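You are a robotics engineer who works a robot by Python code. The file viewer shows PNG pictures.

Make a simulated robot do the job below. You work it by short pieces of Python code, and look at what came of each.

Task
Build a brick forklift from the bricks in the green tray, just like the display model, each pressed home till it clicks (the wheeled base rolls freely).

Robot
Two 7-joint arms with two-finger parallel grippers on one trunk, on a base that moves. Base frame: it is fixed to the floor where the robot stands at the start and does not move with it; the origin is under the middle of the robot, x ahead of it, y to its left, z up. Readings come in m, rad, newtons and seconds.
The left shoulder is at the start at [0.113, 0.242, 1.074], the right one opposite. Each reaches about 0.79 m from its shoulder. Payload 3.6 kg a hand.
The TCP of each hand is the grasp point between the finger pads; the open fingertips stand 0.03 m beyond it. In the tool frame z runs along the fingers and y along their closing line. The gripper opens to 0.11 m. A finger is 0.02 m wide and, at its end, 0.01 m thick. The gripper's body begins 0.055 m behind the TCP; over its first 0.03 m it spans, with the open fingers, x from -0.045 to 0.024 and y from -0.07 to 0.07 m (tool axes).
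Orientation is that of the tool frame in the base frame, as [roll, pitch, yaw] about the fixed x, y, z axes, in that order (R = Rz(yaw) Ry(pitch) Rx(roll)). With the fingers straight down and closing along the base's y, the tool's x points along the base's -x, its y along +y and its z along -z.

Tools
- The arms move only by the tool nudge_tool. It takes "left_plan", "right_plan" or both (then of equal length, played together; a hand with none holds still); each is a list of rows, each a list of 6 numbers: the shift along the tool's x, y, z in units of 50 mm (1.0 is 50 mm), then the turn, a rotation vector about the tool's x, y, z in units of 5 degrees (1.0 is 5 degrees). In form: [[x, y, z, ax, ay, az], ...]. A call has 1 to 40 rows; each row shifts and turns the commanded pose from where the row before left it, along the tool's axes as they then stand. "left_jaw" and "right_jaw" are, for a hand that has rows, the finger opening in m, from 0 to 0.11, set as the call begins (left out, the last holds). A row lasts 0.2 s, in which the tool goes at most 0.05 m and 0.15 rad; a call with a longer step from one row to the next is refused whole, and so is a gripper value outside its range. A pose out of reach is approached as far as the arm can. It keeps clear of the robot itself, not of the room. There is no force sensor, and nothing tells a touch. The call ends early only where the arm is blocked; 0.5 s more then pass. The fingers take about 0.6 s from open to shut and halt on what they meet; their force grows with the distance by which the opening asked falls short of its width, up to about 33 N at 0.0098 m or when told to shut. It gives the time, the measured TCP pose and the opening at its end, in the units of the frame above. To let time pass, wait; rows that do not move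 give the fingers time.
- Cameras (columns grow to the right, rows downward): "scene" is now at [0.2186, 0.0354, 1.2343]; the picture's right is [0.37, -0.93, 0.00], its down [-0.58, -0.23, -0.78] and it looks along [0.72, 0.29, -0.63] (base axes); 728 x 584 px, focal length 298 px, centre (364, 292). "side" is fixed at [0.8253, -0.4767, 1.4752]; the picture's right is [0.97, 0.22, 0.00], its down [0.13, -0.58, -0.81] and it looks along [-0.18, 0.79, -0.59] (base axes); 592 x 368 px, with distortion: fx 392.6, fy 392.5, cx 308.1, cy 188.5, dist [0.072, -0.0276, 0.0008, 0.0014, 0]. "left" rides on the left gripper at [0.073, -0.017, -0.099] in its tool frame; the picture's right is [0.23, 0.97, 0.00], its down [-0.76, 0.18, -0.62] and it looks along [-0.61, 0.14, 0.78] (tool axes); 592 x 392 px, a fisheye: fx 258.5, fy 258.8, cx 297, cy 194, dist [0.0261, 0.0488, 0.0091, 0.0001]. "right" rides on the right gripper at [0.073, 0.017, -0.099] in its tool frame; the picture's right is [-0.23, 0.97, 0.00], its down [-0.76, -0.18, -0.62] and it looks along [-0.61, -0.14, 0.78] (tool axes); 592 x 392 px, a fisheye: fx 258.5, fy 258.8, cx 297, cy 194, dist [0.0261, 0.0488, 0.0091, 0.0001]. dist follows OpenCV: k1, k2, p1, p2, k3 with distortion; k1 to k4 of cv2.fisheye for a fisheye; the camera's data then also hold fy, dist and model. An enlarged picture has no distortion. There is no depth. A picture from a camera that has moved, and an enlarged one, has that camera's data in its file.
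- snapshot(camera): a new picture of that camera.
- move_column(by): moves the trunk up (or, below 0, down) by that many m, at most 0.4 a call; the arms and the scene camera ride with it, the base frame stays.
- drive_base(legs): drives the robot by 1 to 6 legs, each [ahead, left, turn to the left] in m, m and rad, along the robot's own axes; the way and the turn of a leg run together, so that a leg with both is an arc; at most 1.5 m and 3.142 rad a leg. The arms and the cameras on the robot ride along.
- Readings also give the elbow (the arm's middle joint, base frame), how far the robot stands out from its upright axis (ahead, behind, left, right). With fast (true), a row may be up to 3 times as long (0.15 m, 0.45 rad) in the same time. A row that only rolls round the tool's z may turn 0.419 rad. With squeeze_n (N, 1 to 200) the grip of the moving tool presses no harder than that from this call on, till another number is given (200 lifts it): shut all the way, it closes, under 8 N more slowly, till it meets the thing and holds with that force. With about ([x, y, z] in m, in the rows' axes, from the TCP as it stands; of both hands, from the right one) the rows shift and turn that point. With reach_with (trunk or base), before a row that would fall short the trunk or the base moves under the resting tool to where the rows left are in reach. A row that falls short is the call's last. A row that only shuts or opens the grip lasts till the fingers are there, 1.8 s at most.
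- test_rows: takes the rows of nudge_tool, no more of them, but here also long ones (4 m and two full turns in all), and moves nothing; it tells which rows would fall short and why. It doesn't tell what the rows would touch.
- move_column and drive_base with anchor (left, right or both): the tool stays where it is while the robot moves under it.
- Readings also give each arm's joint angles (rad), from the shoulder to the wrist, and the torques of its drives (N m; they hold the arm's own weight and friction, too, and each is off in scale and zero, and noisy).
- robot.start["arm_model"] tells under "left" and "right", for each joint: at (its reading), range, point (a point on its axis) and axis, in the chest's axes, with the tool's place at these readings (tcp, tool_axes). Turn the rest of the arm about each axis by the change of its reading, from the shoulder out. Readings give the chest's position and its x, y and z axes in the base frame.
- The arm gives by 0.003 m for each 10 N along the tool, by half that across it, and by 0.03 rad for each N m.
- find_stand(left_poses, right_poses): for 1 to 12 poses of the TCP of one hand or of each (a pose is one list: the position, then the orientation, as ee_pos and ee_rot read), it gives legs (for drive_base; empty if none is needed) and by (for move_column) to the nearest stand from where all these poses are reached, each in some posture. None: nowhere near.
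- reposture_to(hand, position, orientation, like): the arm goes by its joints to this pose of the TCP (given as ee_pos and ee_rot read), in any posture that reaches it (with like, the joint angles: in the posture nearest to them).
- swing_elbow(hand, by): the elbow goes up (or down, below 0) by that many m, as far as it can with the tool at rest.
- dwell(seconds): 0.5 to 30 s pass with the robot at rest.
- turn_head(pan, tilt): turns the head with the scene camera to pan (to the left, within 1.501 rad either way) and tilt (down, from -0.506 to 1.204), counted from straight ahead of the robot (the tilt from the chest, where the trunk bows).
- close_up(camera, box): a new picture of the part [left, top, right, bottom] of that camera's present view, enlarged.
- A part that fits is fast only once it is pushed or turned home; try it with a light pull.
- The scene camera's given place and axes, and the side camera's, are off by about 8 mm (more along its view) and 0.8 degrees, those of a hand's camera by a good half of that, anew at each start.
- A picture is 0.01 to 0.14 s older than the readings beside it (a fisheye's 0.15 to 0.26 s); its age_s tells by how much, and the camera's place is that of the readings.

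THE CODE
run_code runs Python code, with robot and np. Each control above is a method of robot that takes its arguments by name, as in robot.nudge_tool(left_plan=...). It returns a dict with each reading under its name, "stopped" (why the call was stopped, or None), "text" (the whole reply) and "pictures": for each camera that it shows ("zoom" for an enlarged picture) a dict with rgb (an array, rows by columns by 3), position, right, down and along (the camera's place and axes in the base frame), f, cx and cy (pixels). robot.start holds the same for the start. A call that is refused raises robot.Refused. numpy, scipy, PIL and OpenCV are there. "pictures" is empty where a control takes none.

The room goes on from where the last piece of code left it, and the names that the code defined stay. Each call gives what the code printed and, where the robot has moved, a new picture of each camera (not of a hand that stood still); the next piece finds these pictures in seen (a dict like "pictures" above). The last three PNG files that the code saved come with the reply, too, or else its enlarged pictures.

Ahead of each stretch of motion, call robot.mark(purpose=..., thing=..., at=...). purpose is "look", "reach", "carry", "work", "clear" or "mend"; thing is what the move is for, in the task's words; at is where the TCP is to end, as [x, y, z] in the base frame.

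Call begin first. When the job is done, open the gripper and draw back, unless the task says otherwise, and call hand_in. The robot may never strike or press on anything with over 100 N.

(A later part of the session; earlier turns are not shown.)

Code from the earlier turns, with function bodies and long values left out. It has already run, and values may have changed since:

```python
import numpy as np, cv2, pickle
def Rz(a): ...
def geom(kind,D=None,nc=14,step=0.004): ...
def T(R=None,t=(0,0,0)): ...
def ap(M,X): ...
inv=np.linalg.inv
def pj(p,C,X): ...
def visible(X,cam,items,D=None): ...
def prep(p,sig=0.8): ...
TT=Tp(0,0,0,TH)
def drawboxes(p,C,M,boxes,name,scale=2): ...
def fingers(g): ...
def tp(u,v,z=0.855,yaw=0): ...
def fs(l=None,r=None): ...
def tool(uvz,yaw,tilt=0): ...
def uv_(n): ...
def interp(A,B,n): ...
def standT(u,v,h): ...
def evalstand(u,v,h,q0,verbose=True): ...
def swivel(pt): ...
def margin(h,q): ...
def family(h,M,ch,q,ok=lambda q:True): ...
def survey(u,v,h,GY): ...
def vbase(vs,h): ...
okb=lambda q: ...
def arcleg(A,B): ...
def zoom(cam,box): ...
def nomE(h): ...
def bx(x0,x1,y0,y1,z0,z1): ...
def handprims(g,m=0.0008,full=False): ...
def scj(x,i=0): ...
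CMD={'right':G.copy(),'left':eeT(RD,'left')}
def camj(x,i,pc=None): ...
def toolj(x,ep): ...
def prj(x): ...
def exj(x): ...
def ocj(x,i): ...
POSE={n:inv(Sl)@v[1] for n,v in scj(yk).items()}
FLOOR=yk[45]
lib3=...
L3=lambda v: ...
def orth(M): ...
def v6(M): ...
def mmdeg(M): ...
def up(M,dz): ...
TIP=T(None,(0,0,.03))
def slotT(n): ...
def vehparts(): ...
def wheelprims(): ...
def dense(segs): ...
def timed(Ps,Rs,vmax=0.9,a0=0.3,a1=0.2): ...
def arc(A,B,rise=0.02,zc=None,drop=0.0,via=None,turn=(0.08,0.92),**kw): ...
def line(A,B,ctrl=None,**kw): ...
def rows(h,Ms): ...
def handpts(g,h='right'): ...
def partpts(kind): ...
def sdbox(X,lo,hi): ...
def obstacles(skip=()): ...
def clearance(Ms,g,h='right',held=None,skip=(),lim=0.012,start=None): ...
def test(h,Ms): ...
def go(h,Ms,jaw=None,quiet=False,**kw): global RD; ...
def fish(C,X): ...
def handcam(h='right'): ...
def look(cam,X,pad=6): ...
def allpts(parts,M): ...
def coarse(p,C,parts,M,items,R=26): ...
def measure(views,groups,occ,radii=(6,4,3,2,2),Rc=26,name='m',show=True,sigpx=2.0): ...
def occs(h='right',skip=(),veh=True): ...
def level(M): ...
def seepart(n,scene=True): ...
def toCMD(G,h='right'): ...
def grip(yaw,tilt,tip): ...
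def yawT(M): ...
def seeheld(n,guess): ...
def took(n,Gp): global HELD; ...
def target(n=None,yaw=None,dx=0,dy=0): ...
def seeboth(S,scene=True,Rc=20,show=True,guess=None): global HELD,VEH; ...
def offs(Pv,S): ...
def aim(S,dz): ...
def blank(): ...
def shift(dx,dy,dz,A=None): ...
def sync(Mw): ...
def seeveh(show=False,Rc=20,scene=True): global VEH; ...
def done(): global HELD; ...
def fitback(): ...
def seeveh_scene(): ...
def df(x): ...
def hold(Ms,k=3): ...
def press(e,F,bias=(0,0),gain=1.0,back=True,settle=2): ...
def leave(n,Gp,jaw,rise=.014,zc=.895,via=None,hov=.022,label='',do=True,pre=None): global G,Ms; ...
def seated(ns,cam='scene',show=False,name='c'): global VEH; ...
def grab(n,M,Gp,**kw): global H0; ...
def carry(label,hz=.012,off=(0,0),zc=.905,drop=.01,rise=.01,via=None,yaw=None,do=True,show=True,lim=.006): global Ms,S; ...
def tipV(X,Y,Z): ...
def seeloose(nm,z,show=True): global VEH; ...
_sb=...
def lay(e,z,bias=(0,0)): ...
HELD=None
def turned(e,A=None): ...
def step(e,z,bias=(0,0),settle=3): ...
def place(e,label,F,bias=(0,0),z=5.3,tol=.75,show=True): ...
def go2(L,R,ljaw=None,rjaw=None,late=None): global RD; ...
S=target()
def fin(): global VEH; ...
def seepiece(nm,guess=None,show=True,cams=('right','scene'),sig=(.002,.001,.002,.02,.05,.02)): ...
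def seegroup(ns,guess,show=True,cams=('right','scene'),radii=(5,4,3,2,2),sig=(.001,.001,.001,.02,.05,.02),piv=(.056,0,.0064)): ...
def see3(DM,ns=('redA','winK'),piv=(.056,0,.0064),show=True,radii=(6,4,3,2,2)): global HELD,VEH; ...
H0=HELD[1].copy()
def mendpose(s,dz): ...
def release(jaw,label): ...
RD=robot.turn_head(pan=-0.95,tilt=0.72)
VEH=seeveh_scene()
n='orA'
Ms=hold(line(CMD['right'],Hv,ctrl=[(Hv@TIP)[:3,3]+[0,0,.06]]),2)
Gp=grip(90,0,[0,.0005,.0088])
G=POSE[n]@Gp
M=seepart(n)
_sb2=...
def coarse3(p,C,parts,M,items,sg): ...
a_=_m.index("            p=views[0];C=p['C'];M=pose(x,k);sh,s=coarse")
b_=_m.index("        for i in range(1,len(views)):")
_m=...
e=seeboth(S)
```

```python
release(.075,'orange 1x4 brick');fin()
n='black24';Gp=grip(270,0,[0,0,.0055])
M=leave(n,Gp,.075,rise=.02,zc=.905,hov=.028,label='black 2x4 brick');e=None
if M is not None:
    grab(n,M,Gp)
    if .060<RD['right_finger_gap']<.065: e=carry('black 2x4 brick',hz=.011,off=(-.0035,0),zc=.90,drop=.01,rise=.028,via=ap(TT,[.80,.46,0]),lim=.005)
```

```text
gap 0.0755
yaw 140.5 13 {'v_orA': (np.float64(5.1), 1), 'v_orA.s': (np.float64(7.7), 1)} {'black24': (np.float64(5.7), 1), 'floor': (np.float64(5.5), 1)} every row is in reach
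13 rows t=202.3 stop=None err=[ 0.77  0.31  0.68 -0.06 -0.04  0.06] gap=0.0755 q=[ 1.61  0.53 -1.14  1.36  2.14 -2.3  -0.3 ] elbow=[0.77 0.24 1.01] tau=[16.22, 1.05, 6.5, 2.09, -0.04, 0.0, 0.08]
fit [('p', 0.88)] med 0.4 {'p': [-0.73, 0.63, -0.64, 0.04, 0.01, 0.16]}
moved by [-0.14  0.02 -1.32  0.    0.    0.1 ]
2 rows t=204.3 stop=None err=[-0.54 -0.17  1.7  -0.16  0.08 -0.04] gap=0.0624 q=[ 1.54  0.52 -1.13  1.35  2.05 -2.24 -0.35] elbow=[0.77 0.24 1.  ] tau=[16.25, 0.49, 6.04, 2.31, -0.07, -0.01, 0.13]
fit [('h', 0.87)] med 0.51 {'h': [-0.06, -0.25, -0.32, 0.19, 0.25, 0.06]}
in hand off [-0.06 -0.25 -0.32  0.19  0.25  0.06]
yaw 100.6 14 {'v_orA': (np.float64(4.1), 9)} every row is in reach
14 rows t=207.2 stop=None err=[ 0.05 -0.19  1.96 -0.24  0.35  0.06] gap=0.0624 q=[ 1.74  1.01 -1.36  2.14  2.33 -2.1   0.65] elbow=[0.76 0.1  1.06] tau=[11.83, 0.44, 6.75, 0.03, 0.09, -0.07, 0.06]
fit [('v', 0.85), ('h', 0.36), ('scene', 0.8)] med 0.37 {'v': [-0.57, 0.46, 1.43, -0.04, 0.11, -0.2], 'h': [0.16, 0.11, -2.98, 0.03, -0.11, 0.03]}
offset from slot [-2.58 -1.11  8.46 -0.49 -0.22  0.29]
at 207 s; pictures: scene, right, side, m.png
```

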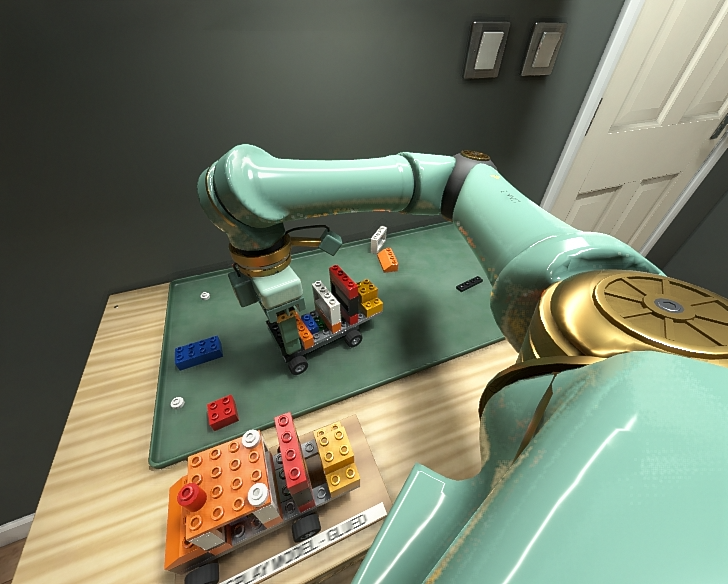

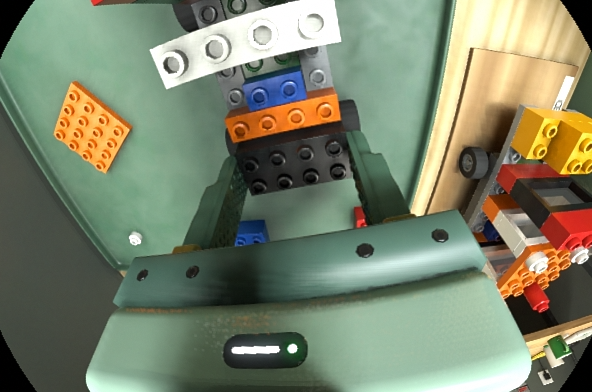

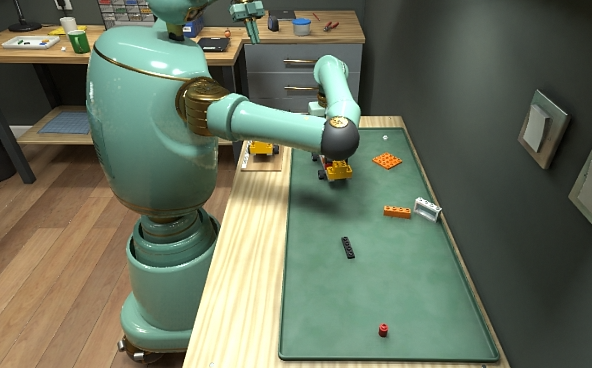

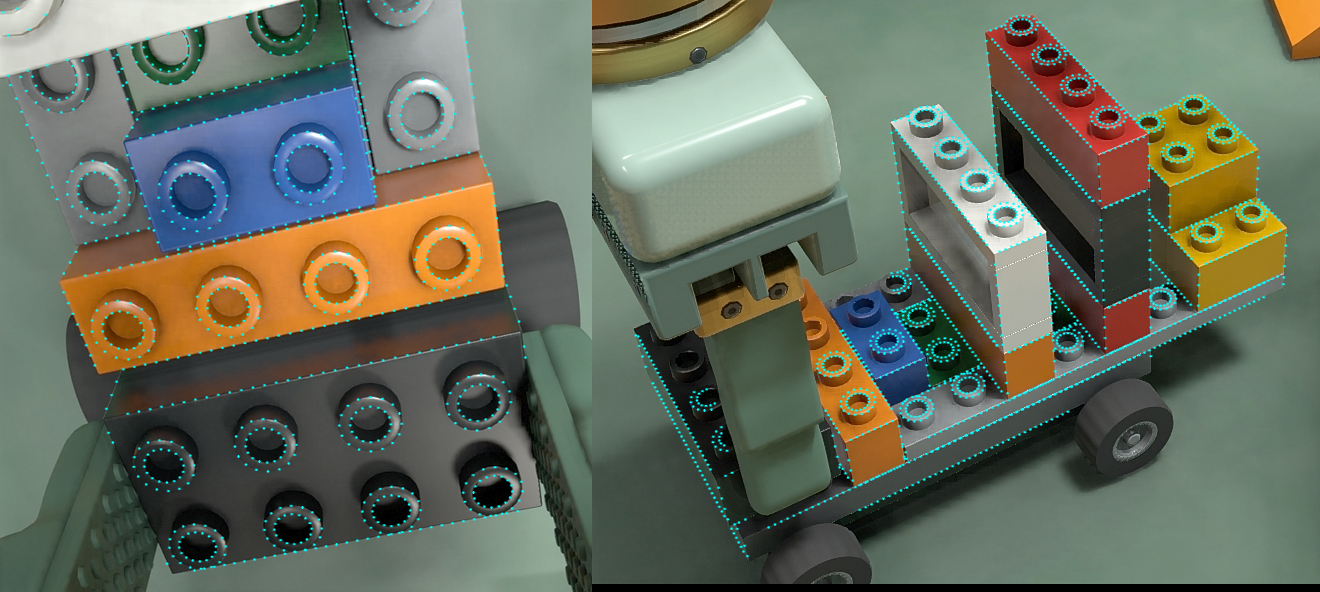

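```python
import inspect
print(np.round(H0,4) if not isinstance(H0,dict) else H0)
print(HELD[0], np.round(HELD[1],4))
H0=HELD[1].copy()
e=seeboth(S)
print(e)
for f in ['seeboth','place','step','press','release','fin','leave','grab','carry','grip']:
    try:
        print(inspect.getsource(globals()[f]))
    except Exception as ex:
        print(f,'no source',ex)
```

```text
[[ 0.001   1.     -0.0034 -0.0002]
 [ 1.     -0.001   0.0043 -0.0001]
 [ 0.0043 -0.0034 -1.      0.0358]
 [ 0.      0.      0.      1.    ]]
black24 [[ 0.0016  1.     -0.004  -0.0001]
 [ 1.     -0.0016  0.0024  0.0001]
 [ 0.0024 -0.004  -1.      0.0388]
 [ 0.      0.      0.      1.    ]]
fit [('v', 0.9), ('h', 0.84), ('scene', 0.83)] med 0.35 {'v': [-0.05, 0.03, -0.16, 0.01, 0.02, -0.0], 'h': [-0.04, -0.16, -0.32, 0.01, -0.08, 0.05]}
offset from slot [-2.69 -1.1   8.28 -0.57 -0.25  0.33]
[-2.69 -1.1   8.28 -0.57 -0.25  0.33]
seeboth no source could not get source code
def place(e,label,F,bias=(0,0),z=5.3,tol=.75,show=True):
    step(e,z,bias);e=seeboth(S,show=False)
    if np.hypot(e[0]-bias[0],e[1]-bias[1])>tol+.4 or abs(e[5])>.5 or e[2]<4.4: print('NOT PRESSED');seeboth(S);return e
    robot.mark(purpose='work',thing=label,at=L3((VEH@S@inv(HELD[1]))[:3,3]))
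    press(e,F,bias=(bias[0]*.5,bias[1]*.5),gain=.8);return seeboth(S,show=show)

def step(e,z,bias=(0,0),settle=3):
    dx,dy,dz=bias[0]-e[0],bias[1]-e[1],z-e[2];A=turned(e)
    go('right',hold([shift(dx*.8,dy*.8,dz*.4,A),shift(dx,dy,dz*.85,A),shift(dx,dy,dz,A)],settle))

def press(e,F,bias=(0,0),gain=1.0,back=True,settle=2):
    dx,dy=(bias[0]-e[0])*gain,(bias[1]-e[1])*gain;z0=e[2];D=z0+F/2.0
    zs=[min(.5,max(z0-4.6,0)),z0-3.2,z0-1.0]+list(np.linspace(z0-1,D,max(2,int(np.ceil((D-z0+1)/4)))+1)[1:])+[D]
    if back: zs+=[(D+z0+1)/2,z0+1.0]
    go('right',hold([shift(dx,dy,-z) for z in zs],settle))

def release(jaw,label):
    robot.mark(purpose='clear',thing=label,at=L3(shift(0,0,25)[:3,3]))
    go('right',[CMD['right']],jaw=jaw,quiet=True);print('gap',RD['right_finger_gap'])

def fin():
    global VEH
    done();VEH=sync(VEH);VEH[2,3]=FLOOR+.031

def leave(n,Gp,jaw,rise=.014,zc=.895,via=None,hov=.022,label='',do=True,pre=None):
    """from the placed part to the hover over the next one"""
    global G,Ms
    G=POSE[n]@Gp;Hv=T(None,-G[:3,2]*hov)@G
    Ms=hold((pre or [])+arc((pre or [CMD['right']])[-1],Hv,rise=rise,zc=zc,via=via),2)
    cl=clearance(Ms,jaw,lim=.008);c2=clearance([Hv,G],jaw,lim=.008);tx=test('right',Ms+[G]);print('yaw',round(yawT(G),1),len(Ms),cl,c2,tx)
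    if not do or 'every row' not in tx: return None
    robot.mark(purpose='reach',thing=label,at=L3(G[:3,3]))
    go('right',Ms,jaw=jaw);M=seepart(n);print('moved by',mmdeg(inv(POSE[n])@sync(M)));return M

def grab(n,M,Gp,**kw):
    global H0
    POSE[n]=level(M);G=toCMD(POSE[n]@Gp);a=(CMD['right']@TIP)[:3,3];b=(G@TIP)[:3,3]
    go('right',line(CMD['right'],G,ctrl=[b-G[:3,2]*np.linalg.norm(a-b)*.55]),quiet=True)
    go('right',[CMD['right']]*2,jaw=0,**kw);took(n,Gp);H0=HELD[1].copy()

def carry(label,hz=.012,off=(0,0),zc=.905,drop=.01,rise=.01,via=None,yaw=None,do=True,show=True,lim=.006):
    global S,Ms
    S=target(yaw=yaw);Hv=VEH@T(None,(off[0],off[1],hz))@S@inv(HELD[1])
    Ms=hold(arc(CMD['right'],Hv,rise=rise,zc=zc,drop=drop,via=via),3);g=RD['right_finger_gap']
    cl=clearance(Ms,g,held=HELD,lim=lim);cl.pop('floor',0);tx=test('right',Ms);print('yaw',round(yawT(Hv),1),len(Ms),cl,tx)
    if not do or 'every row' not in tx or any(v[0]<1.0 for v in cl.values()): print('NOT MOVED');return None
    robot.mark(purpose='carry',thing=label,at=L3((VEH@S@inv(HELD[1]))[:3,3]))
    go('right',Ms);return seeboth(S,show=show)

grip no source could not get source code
at 207 s; pictures: m.png
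```

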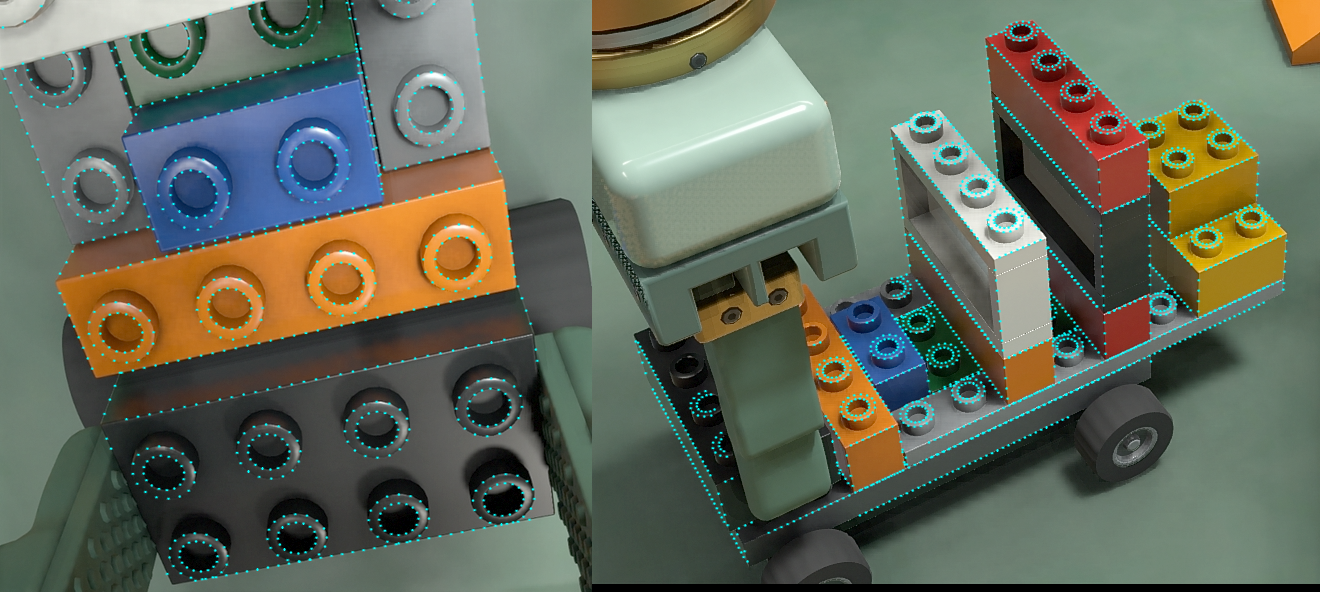

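```python
e=place(e,'black 2x4 brick',25,bias=(-.3,0))
```

```text
6 rows t=208.5 stop=None err=[ 1.25 -0.97  1.14 -0.1   0.33 -0.19] gap=0.0624 q=[ 1.73  1.02 -1.36  2.15  2.3  -2.09  0.65] elbow=[0.76 0.1  1.05] tau=[11.32, 0.6, 6.68, 0.26, 0.02, -0.04, 0.09]
fit [('v', 0.86), ('h', 0.84), ('scene', 0.8)] med 0.35 {'v': [1.62, 0.83, -1.26, -0.02, -0.05, -0.07], 'h': [-0.06, -0.21, -0.43, 0.0, -0.07, 0.04]}
offset from slot [-0.84 -0.02  5.68  0.1  -0.07 -0.17]
12 rows t=211.0 stop=None err=[ 0.22 -0.37  2.32  0.19  0.08 -0.13] gap=0.0624 q=[ 1.71  1.02 -1.36  2.15  2.27 -2.08  0.64] elbow=[0.75 0.09 1.05] tau=[9.77, 0.75, 5.61, 0.47, 0.07, -0.16, 0.13]
fit [('v', 0.84), ('h', 0.84), ('scene', 0.8)] med 0.34 {'v': [-1.33, -0.61, 0.5, 0.01, -0.06, -0.04], 'h': [-0.04, -0.18, -0.22, 0.03, -0.26, -0.02]}
offset from slot [ 0.    0.08 -0.05  0.25  0.13 -0.14]
at 211 s; pictures: scene, right, side, m.png
```

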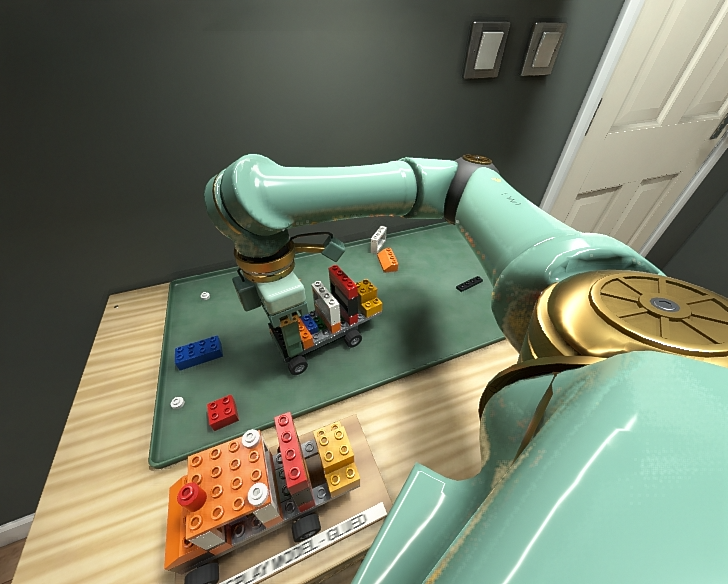

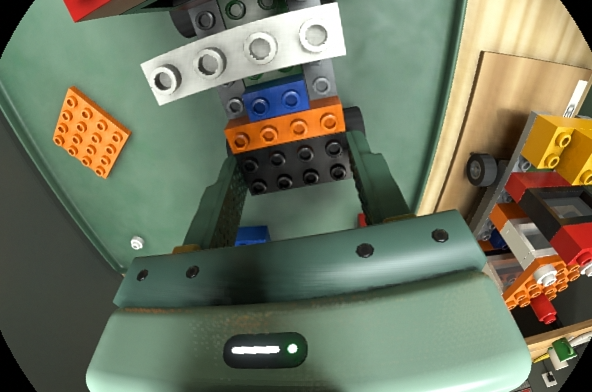

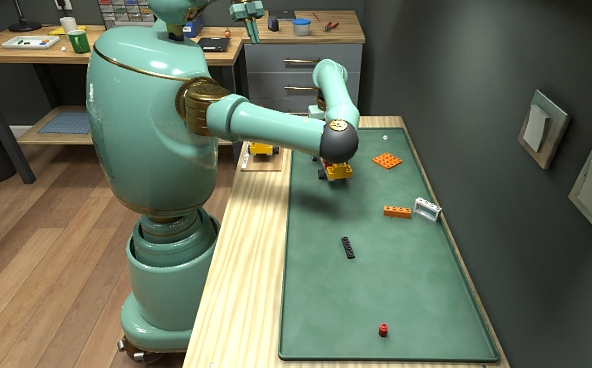

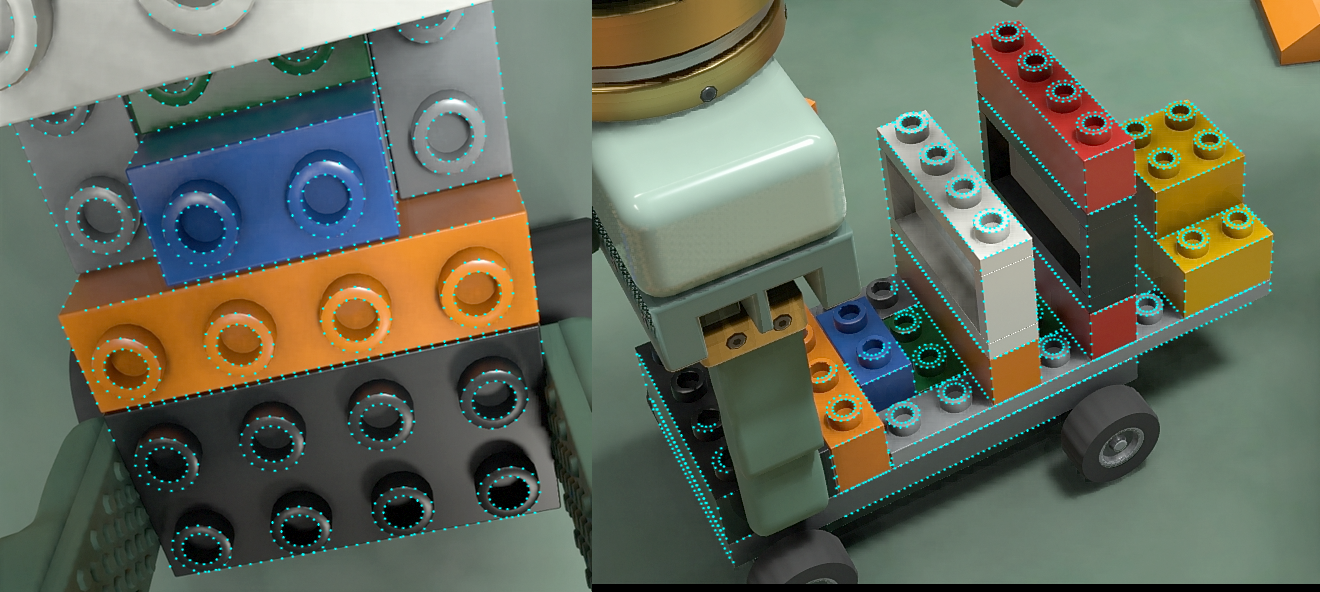

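```python
release(.075,'black 2x4 brick');fin()
n='blackp';Gp=grip(90,0,[0,0,.0015])
M=leave(n,Gp,.075,rise=.05,zc=.975,via=ap(TT,[.80,.12,0]),hov=.028,label='black 1x4 plate',do=False)
print(np.round([ap(inv(TT),(m@TIP)[:3,3]) for m in Ms],3))
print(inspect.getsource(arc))
```

```text
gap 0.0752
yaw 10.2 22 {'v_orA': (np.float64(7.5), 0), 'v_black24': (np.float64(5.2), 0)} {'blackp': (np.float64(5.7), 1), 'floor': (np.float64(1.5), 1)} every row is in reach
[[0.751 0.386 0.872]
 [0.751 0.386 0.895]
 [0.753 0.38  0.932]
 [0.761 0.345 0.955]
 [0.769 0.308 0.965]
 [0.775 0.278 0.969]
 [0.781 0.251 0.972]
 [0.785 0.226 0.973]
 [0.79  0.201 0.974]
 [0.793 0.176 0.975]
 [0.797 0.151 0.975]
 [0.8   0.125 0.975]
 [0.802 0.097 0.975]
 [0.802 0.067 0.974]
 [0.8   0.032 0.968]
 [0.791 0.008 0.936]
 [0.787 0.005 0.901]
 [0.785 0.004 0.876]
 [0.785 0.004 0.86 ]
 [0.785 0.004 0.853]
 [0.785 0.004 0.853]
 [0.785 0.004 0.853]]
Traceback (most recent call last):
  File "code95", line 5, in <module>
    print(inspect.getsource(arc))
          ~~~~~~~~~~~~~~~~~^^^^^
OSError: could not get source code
at 212 s; pictures: scene, right, side
```

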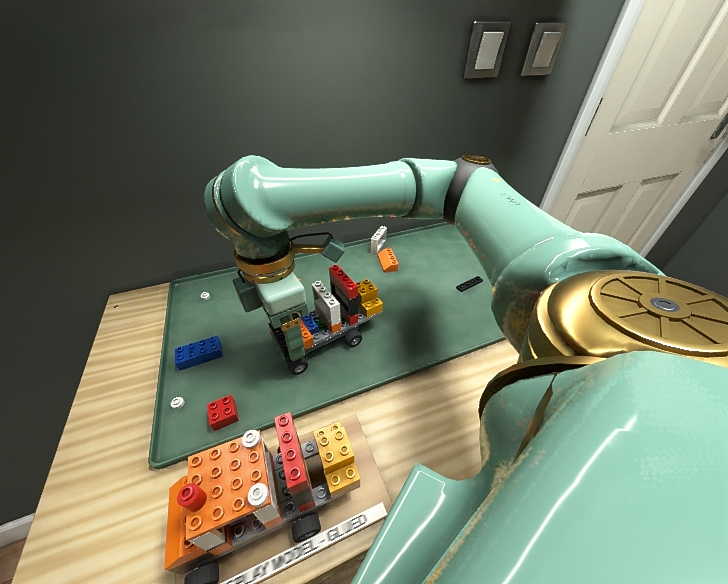

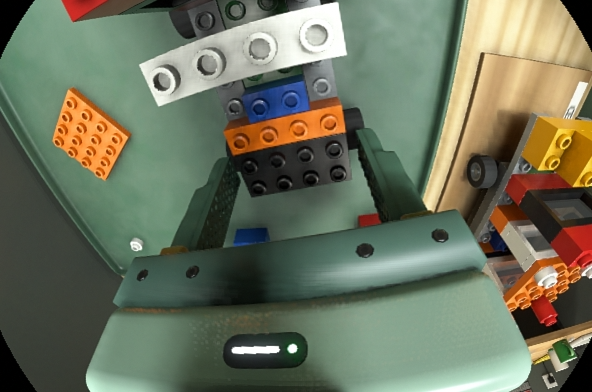

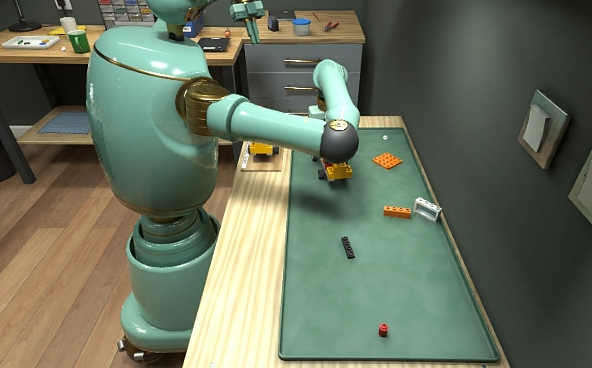

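```python
M=leave(n,Gp,.075,rise=.05,zc=.975,via=ap(TT,[.80,.12,0]),hov=.028,label='black 1x4 plate')
```

```text
yaw 10.2 22 {'v_orA': (np.float64(7.5), 0), 'v_black24': (np.float64(5.2), 0)} {'blackp': (np.float64(5.7), 1), 'floor': (np.float64(1.5), 1)} every row is in reach
22 rows t=216.1 stop=None err=[-0.78  0.67  0.78  0.04  0.14  0.06] gap=0.0752 q=[ 1.88  2.06 -1.57  1.96  2.22 -1.97  0.93] elbow=[ 0.51 -0.1   1.06] tau=[0.38, -0.42, 7.32, 0.12, 0.08, -0.13, 0.11]
fit [('p', 0.82)] med 0.19 {'p': [-1.6, -0.71, -0.77, 0.01, -0.0, -0.07]}
moved by [-0.58 -0.13 -1.54  0.    0.   -0.12]
at 216 s; pictures: scene, right, side, m.png
```

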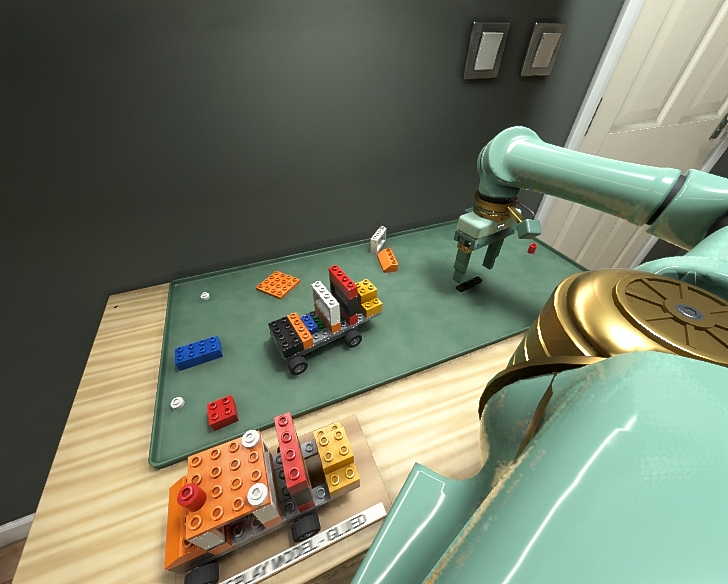

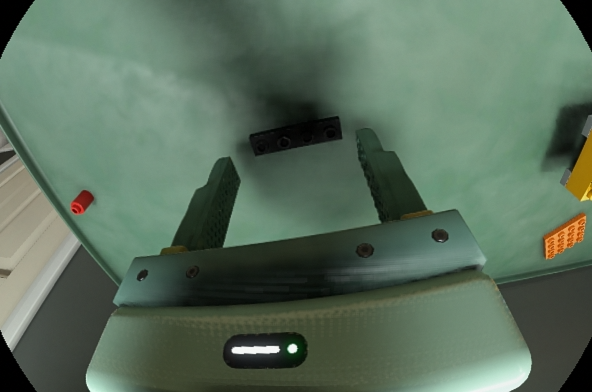

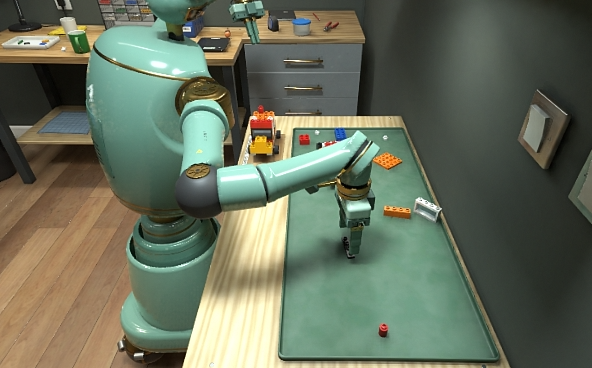

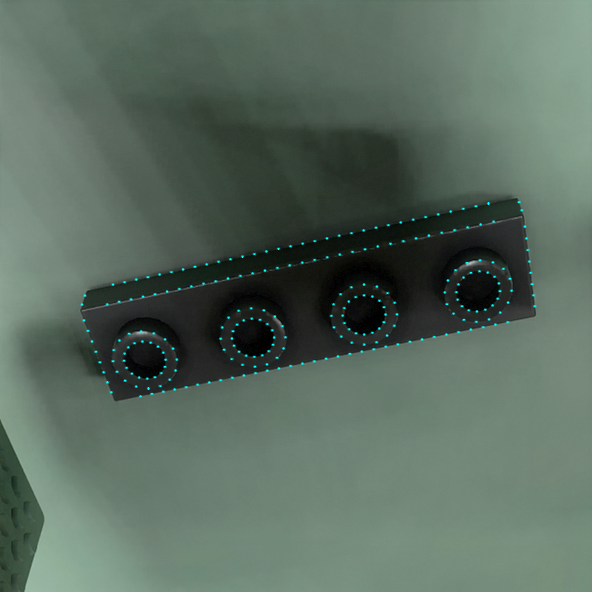

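```python
print(np.round(M[:3,3],4),np.round(level(M)[:3,3],4),np.round(toCMD(level(M))[:3,3],4),np.round(sync(M)[:3,3],4),FLOOR)
print(np.round((CMD['right']@TIP)[:3,3],4))
# tip height above the part's bottom now, as seen by the hand camera
Tm=T(Rz(0) if False else None,(0,0,0))
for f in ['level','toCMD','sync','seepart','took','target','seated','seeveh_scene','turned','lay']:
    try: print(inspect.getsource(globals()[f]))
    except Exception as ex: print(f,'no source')
```

```text
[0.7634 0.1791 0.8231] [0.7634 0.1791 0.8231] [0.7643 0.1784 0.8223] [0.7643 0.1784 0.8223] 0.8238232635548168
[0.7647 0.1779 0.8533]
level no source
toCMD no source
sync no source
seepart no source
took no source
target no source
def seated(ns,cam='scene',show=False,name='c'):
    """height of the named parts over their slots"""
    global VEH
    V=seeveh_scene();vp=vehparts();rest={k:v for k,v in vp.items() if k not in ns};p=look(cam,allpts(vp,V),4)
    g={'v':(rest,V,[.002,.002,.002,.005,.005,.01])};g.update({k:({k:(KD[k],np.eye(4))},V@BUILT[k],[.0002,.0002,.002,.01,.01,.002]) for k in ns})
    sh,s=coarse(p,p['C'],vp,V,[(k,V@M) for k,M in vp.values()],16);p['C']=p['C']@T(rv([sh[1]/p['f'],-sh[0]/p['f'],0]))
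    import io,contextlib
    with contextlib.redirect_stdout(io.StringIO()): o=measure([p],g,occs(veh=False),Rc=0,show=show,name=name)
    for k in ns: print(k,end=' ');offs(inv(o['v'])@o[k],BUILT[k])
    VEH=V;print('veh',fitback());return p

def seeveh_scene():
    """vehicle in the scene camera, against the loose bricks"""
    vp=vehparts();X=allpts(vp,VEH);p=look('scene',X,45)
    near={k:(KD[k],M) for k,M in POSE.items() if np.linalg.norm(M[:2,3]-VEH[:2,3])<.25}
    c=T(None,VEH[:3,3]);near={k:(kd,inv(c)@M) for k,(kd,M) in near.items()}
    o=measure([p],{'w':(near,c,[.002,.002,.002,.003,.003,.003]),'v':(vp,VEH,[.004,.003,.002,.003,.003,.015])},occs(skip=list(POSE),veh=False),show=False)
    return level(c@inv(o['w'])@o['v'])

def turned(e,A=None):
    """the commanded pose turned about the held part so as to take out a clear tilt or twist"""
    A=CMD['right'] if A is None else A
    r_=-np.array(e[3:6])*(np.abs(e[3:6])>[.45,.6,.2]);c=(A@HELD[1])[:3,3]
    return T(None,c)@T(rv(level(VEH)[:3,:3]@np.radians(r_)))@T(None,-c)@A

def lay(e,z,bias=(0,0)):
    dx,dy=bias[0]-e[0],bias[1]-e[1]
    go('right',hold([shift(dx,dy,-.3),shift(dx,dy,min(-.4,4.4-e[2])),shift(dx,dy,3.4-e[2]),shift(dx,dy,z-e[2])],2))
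at 216 s; pictures: none, as the robot has not moved
```

```python
_=seated(['black24','orA'])
Gp=grip(90,0,[0,0,.0012])
grab(n,M,Gp)
e=carry('black 1x4 plate',hz=.010,zc=.975,drop=.045,rise=.03,via=ap(TT,[.80,.12,0]),do=False)
print(np.round([ap(inv(TT),(m@TIP)[:3,3]) for m in Ms],3))
```

```text
fit [('w', 0.74), ('v', 0.74)] med 0.33 {'w': [0.31, -0.29, -0.14, 0.03, -0.01, -0.01], 'v': [1.36, -0.45, 1.55, 0.02, 0.03, 0.08]}
black24 offset from slot [ 0.12 -0.21  0.04 -0.02 -0.12  0.02]
orA offset from slot [ 0.13 -0.17  0.11  0.07 -0.43  0.  ]
veh [  0.7588   0.3382   0.8565 -79.5189]
2 rows t=218.3 stop=None err=[-0.15 -0.84  2.92 -0.13  0.01 -0.1 ] gap=0.0633 q=[ 1.93  2.06 -1.7   1.96  2.11 -1.87  0.89] elbow=[ 0.52 -0.1   1.05] tau=[0.02, -1.88, 7.24, -0.13, 0.12, -0.13, 0.06]
fit [('h', 0.71)] med 0.24 {'h': [0.06, -0.43, 0.28, 0.11, 0.12, -0.2]}
in hand off [ 0.06 -0.43  0.28  0.11  0.12 -0.2 ]
yaw 100.7 23 {} every row is in reach
NOT MOVED
[[0.785 0.005 0.833]
 [0.785 0.005 0.857]
 [0.786 0.005 0.895]
 [0.791 0.011 0.939]
 [0.799 0.037 0.969]
 [0.802 0.068 0.974]
 [0.802 0.096 0.975]
 [0.8   0.122 0.975]
 [0.797 0.146 0.975]
 [0.794 0.17  0.975]
 [0.791 0.193 0.975]
 [0.787 0.217 0.974]
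 [0.782 0.241 0.973]
 [0.777 0.268 0.971]
 [0.77  0.298 0.967]
 [0.761 0.336 0.958]
 [0.754 0.362 0.936]
 [0.754 0.362 0.91 ]
 [0.754 0.362 0.894]
 [0.754 0.362 0.887]
 [0.754 0.362 0.887]
 [0.754 0.362 0.887]
 [0.754 0.362 0.887]]
at 218 s; pictures: scene, right, side, 553_zoom.png, 555_zoom.png, 558_zoom.png
```

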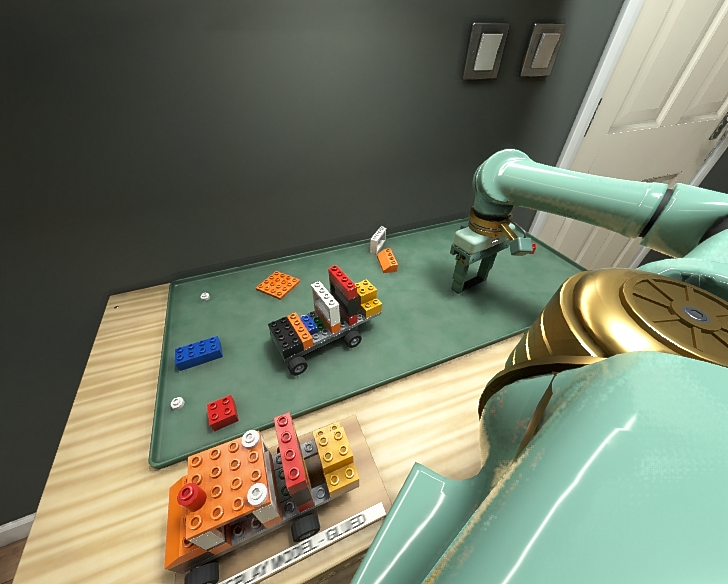

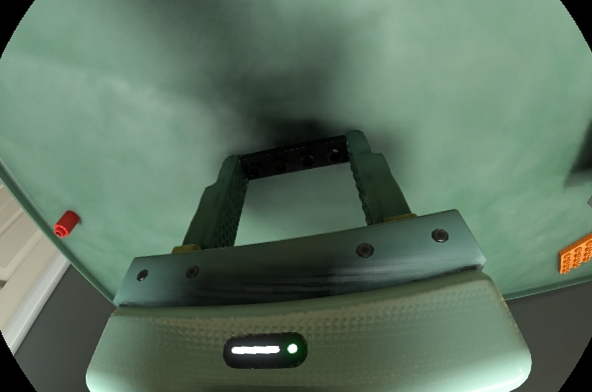

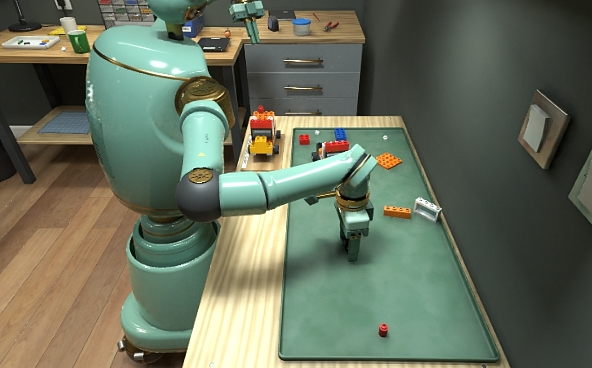

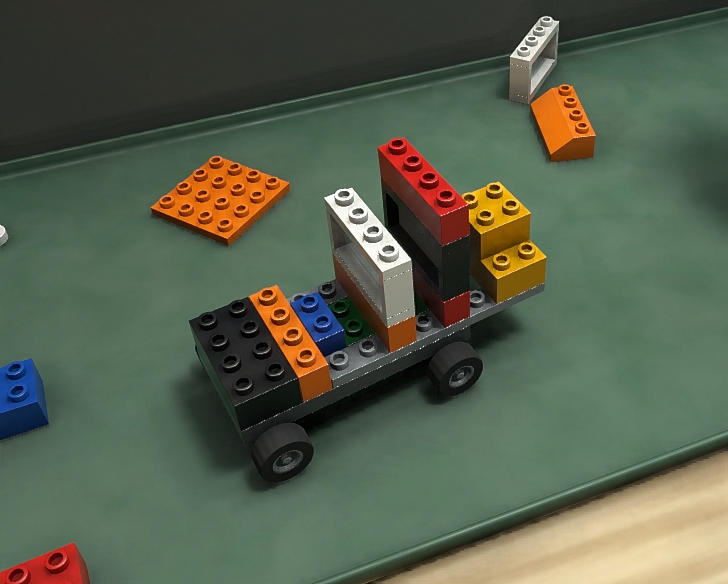

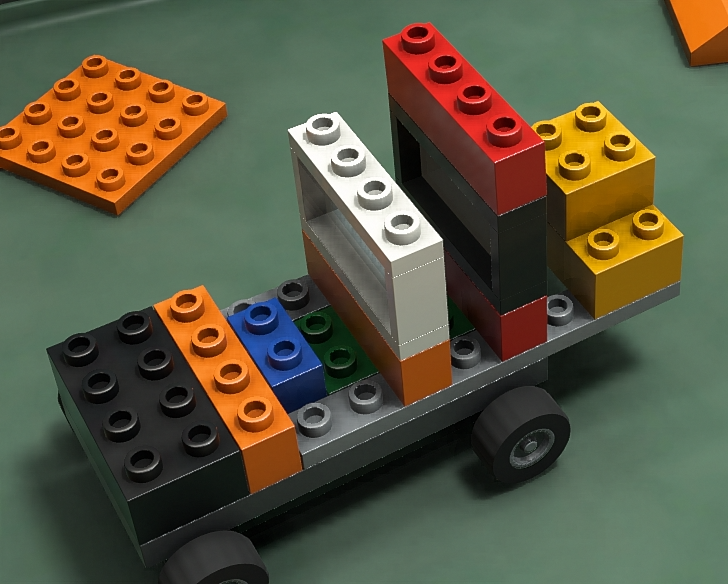

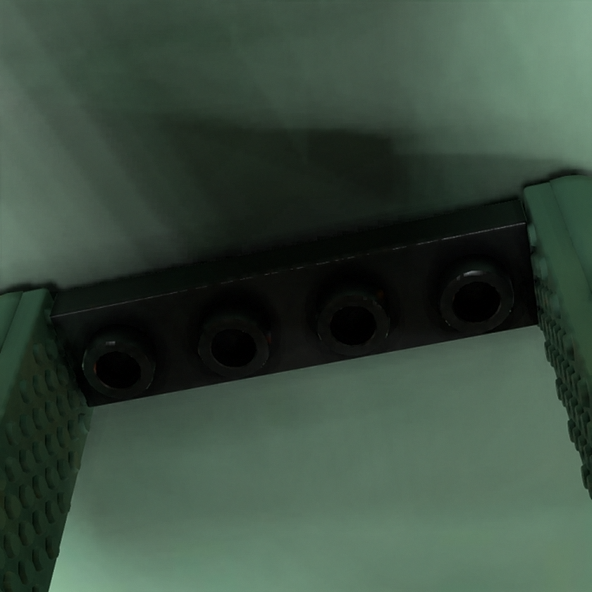

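```python
e=carry('black 1x4 plate',hz=.010,zc=.975,drop=.045,rise=.03,via=ap(TT,[.80,.12,0]))
```

```text
yaw 100.7 23 {} every row is in reach
23 rows t=223.0 stop=None err=[ 1.42  0.68  1.36  0.15  0.35 -0.12] gap=0.0633 q=[ 1.68  1.08 -1.23  2.18  2.41 -2.22  0.68] elbow=[0.75 0.08 1.05] tau=[10.86, 1.42, 6.64, -0.17, 0.05, -0.11, 0.12]
fit [('v', 0.82), ('h', 0.79), ('scene', 0.78)] med 0.33 {'v': [-0.57, 2.14, -1.67, -0.05, 0.15, -0.18], 'h': [-0.07, -0.25, 0.35, 0.03, 0.07, 0.0]}
offset from slot [ 0.53 -0.88 13.32 -0.29  0.16  0.06]
at 223 s; pictures: scene, right, side, m.png
```

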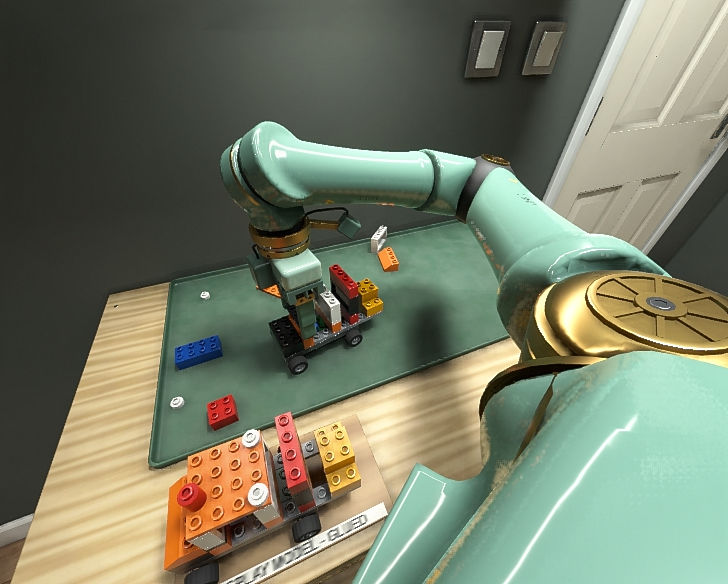

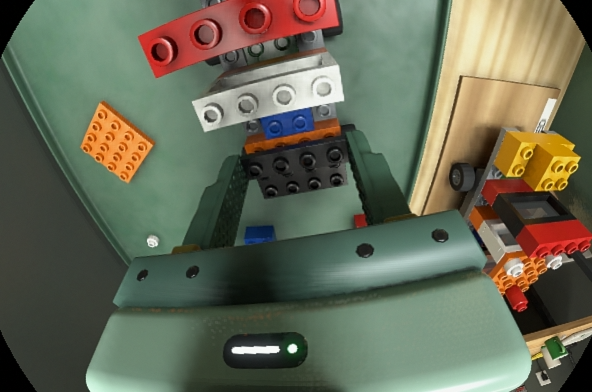

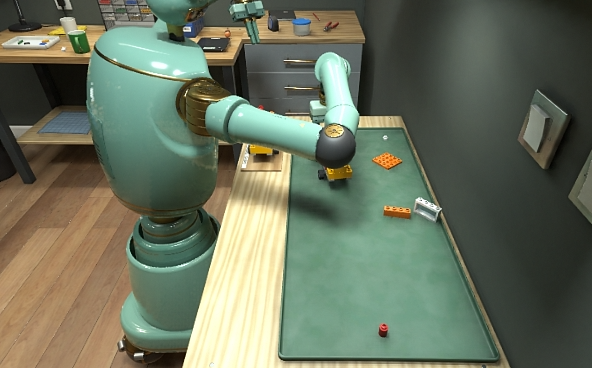

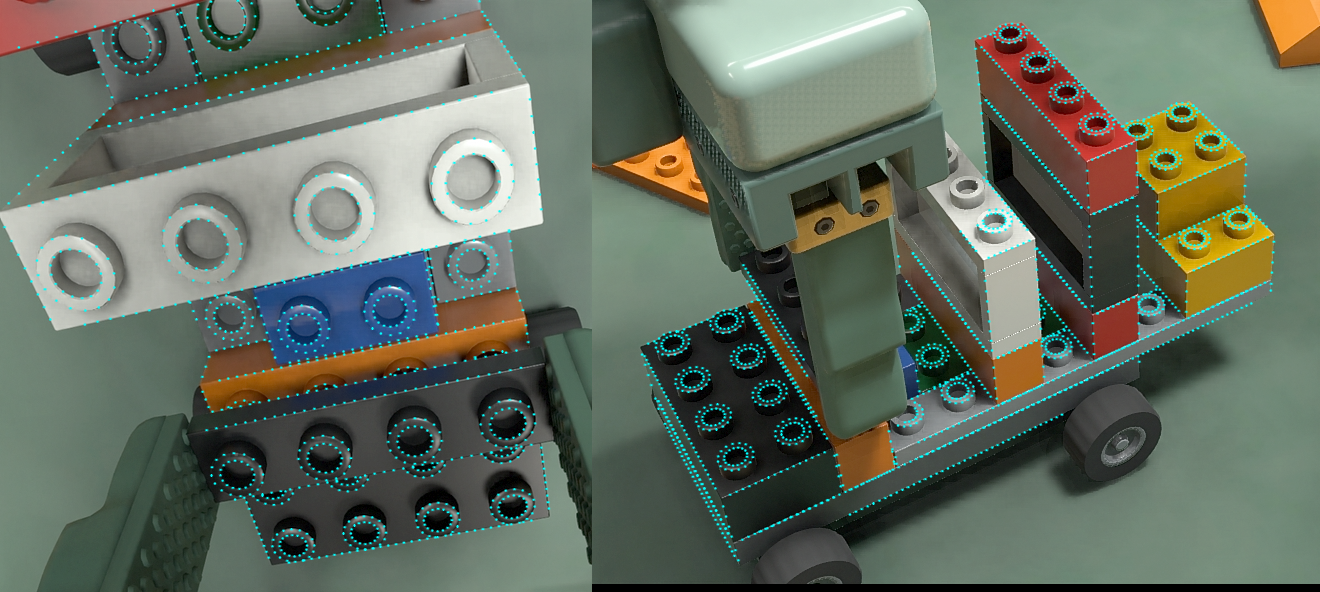

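```python
e=place(e,'black 1x4 plate',17)
```

```text
6 rows t=224.3 stop=None err=[-1.18  0.15  1.78  0.04  0.31 -0.12] gap=0.0633 q=[ 1.66  1.08 -1.23  2.18  2.38 -2.2   0.67] elbow=[0.74 0.08 1.04] tau=[11.09, 0.83, 6.47, 0.17, 0.04, -0.12, 0.1]
fit [('v', 0.82), ('h', 0.79), ('scene', 0.76)] med 0.33 {'v': [-1.47, -2.94, 1.05, 0.03, -0.1, 0.02], 'h': [0.01, -0.05, -0.03, 0.02, 0.04, 0.04]}
offset from slot [ 0.86  0.45  4.32 -0.29  0.13  0.08]
NOT PRESSED
fit [('v', 0.84), ('h', 0.8), ('scene', 0.77)] med 0.33 {'v': [0.01, 0.02, 0.03, 0.0, -0.0, -0.01], 'h': [0.03, -0.05, -0.03, 0.02, 0.06, 0.04]}
offset from slot [ 0.86  0.44  4.29 -0.31  0.14  0.09]
at 224 s; pictures: scene, right, side, m.png
```

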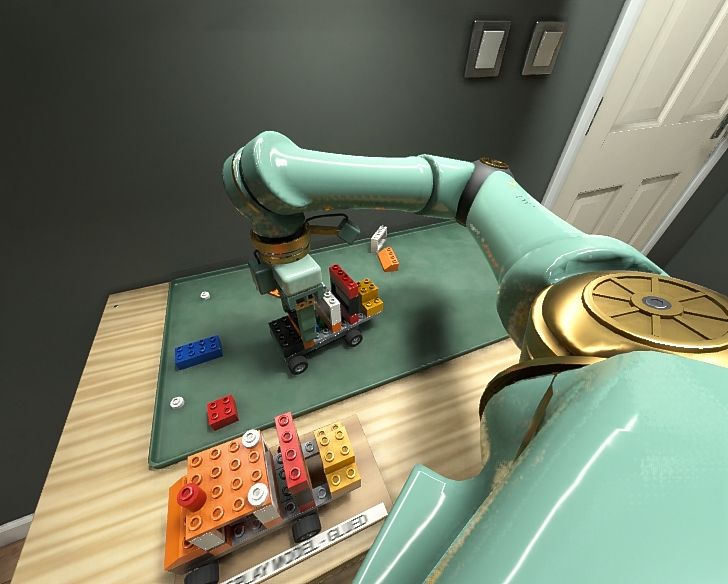

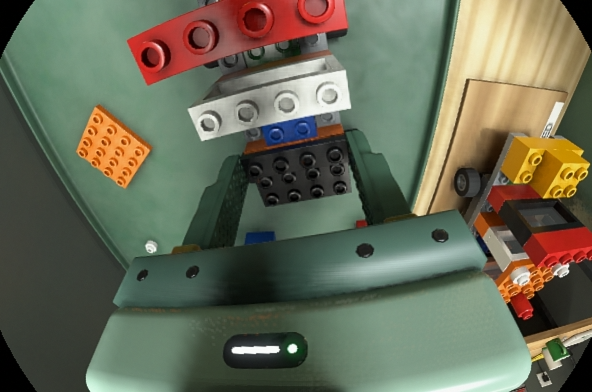

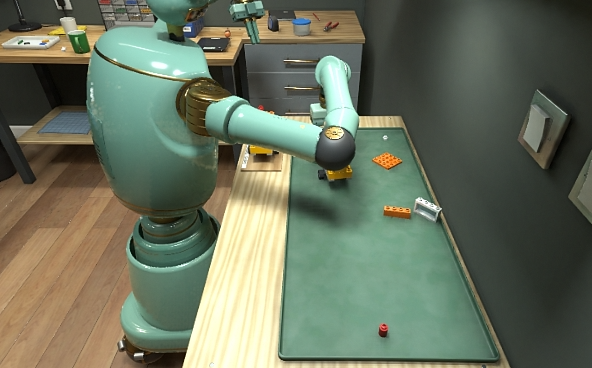

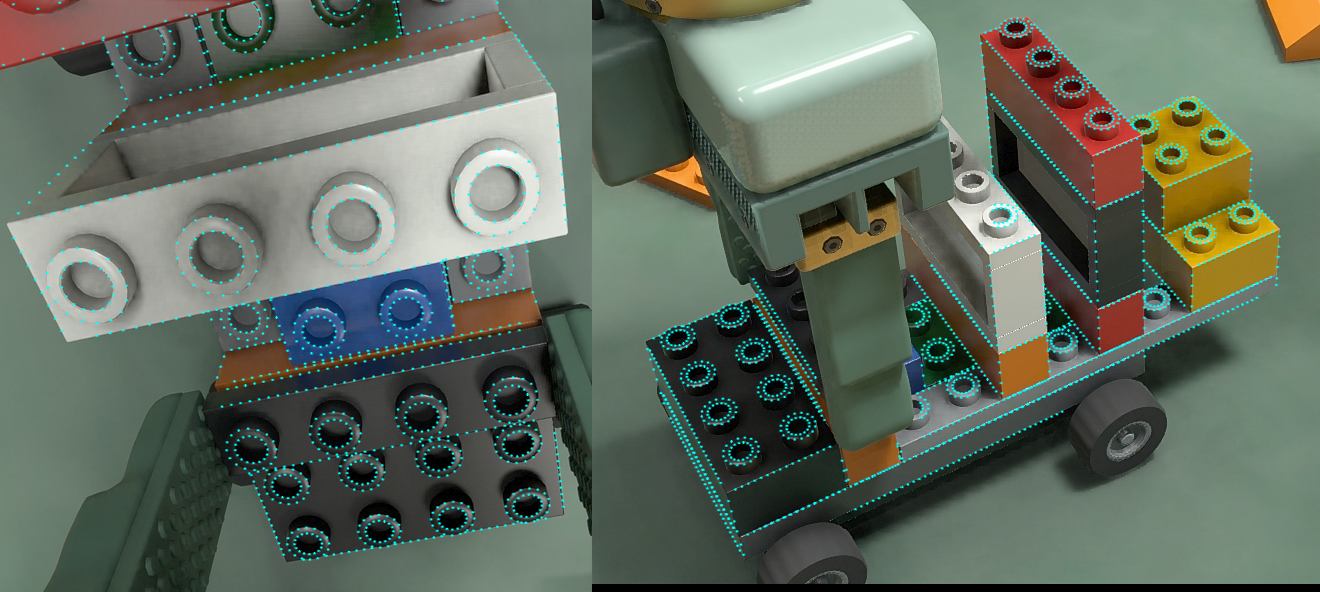

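```python
dx,dy=-e[0]*.9,-e[1]*.9
go('right',hold([shift(dx*.6,dy*.6,.6),shift(dx,dy,.6),shift(dx,dy,0),shift(dx,dy,3.3-e[2]),shift(dx,dy,2.5-e[2])],2))
e=seeboth(S,show=False)
if np.hypot(e[0],e[1])<.6 and e[2]<3.8:
    robot.mark(purpose='work',thing='black 1x4 plate',at=L3((VEH@S@inv(HELD[1]))[:3,3]))
    D=2.5+17/2
    go('right',hold([shift(0,0,-z) for z in [2.5,5.5,8.5,D,D,D/2+1.5,3.2]],2));e=seeboth(S)
else: e=seeboth(S)
```

```text
7 rows t=225.8 stop=None err=[ 0.59  1.09  2.3   0.22  0.19 -0.18] gap=0.0633 q=[ 1.65  1.08 -1.23  2.18  2.37 -2.2   0.67] elbow=[0.74 0.08 1.04] tau=[10.38, 0.75, 5.93, 0.52, 0.25, 0.08, 0.03]
fit [('v', 0.84), ('h', 0.78), ('scene', 0.78)] med 0.33 {'v': [0.08, 2.14, -0.3, 0.13, 0.1, 0.12], 'h': [-0.03, -0.26, 0.29, -0.01, 0.05, 0.03]}
offset from slot [-0.06  0.05  3.57 -0.26  0.12 -0.1 ]
9 rows t=227.7 stop=None err=[ 0.49 -0.51  3.2   0.12 -0.17 -0.23] gap=0.063 q=[ 1.64  1.08 -1.23  2.18  2.35 -2.19  0.66] elbow=[0.75 0.08 1.04] tau=[9.66, 1.23, 5.83, 0.18, 0.31, -0.02, 0.05]
fit [('v', 0.81), ('h', 0.8), ('scene', 0.76)] med 0.32 {'v': [1.63, -0.68, 1.49, -0.27, -0.19, -0.02], 'h': [0.04, 0.03, -0.08, 0.05, -0.0, 0.04]}
offset from slot [-0.36  0.12 -0.49  0.36  0.15 -0.12]
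at 228 s; pictures: scene, right, side, m.png
```

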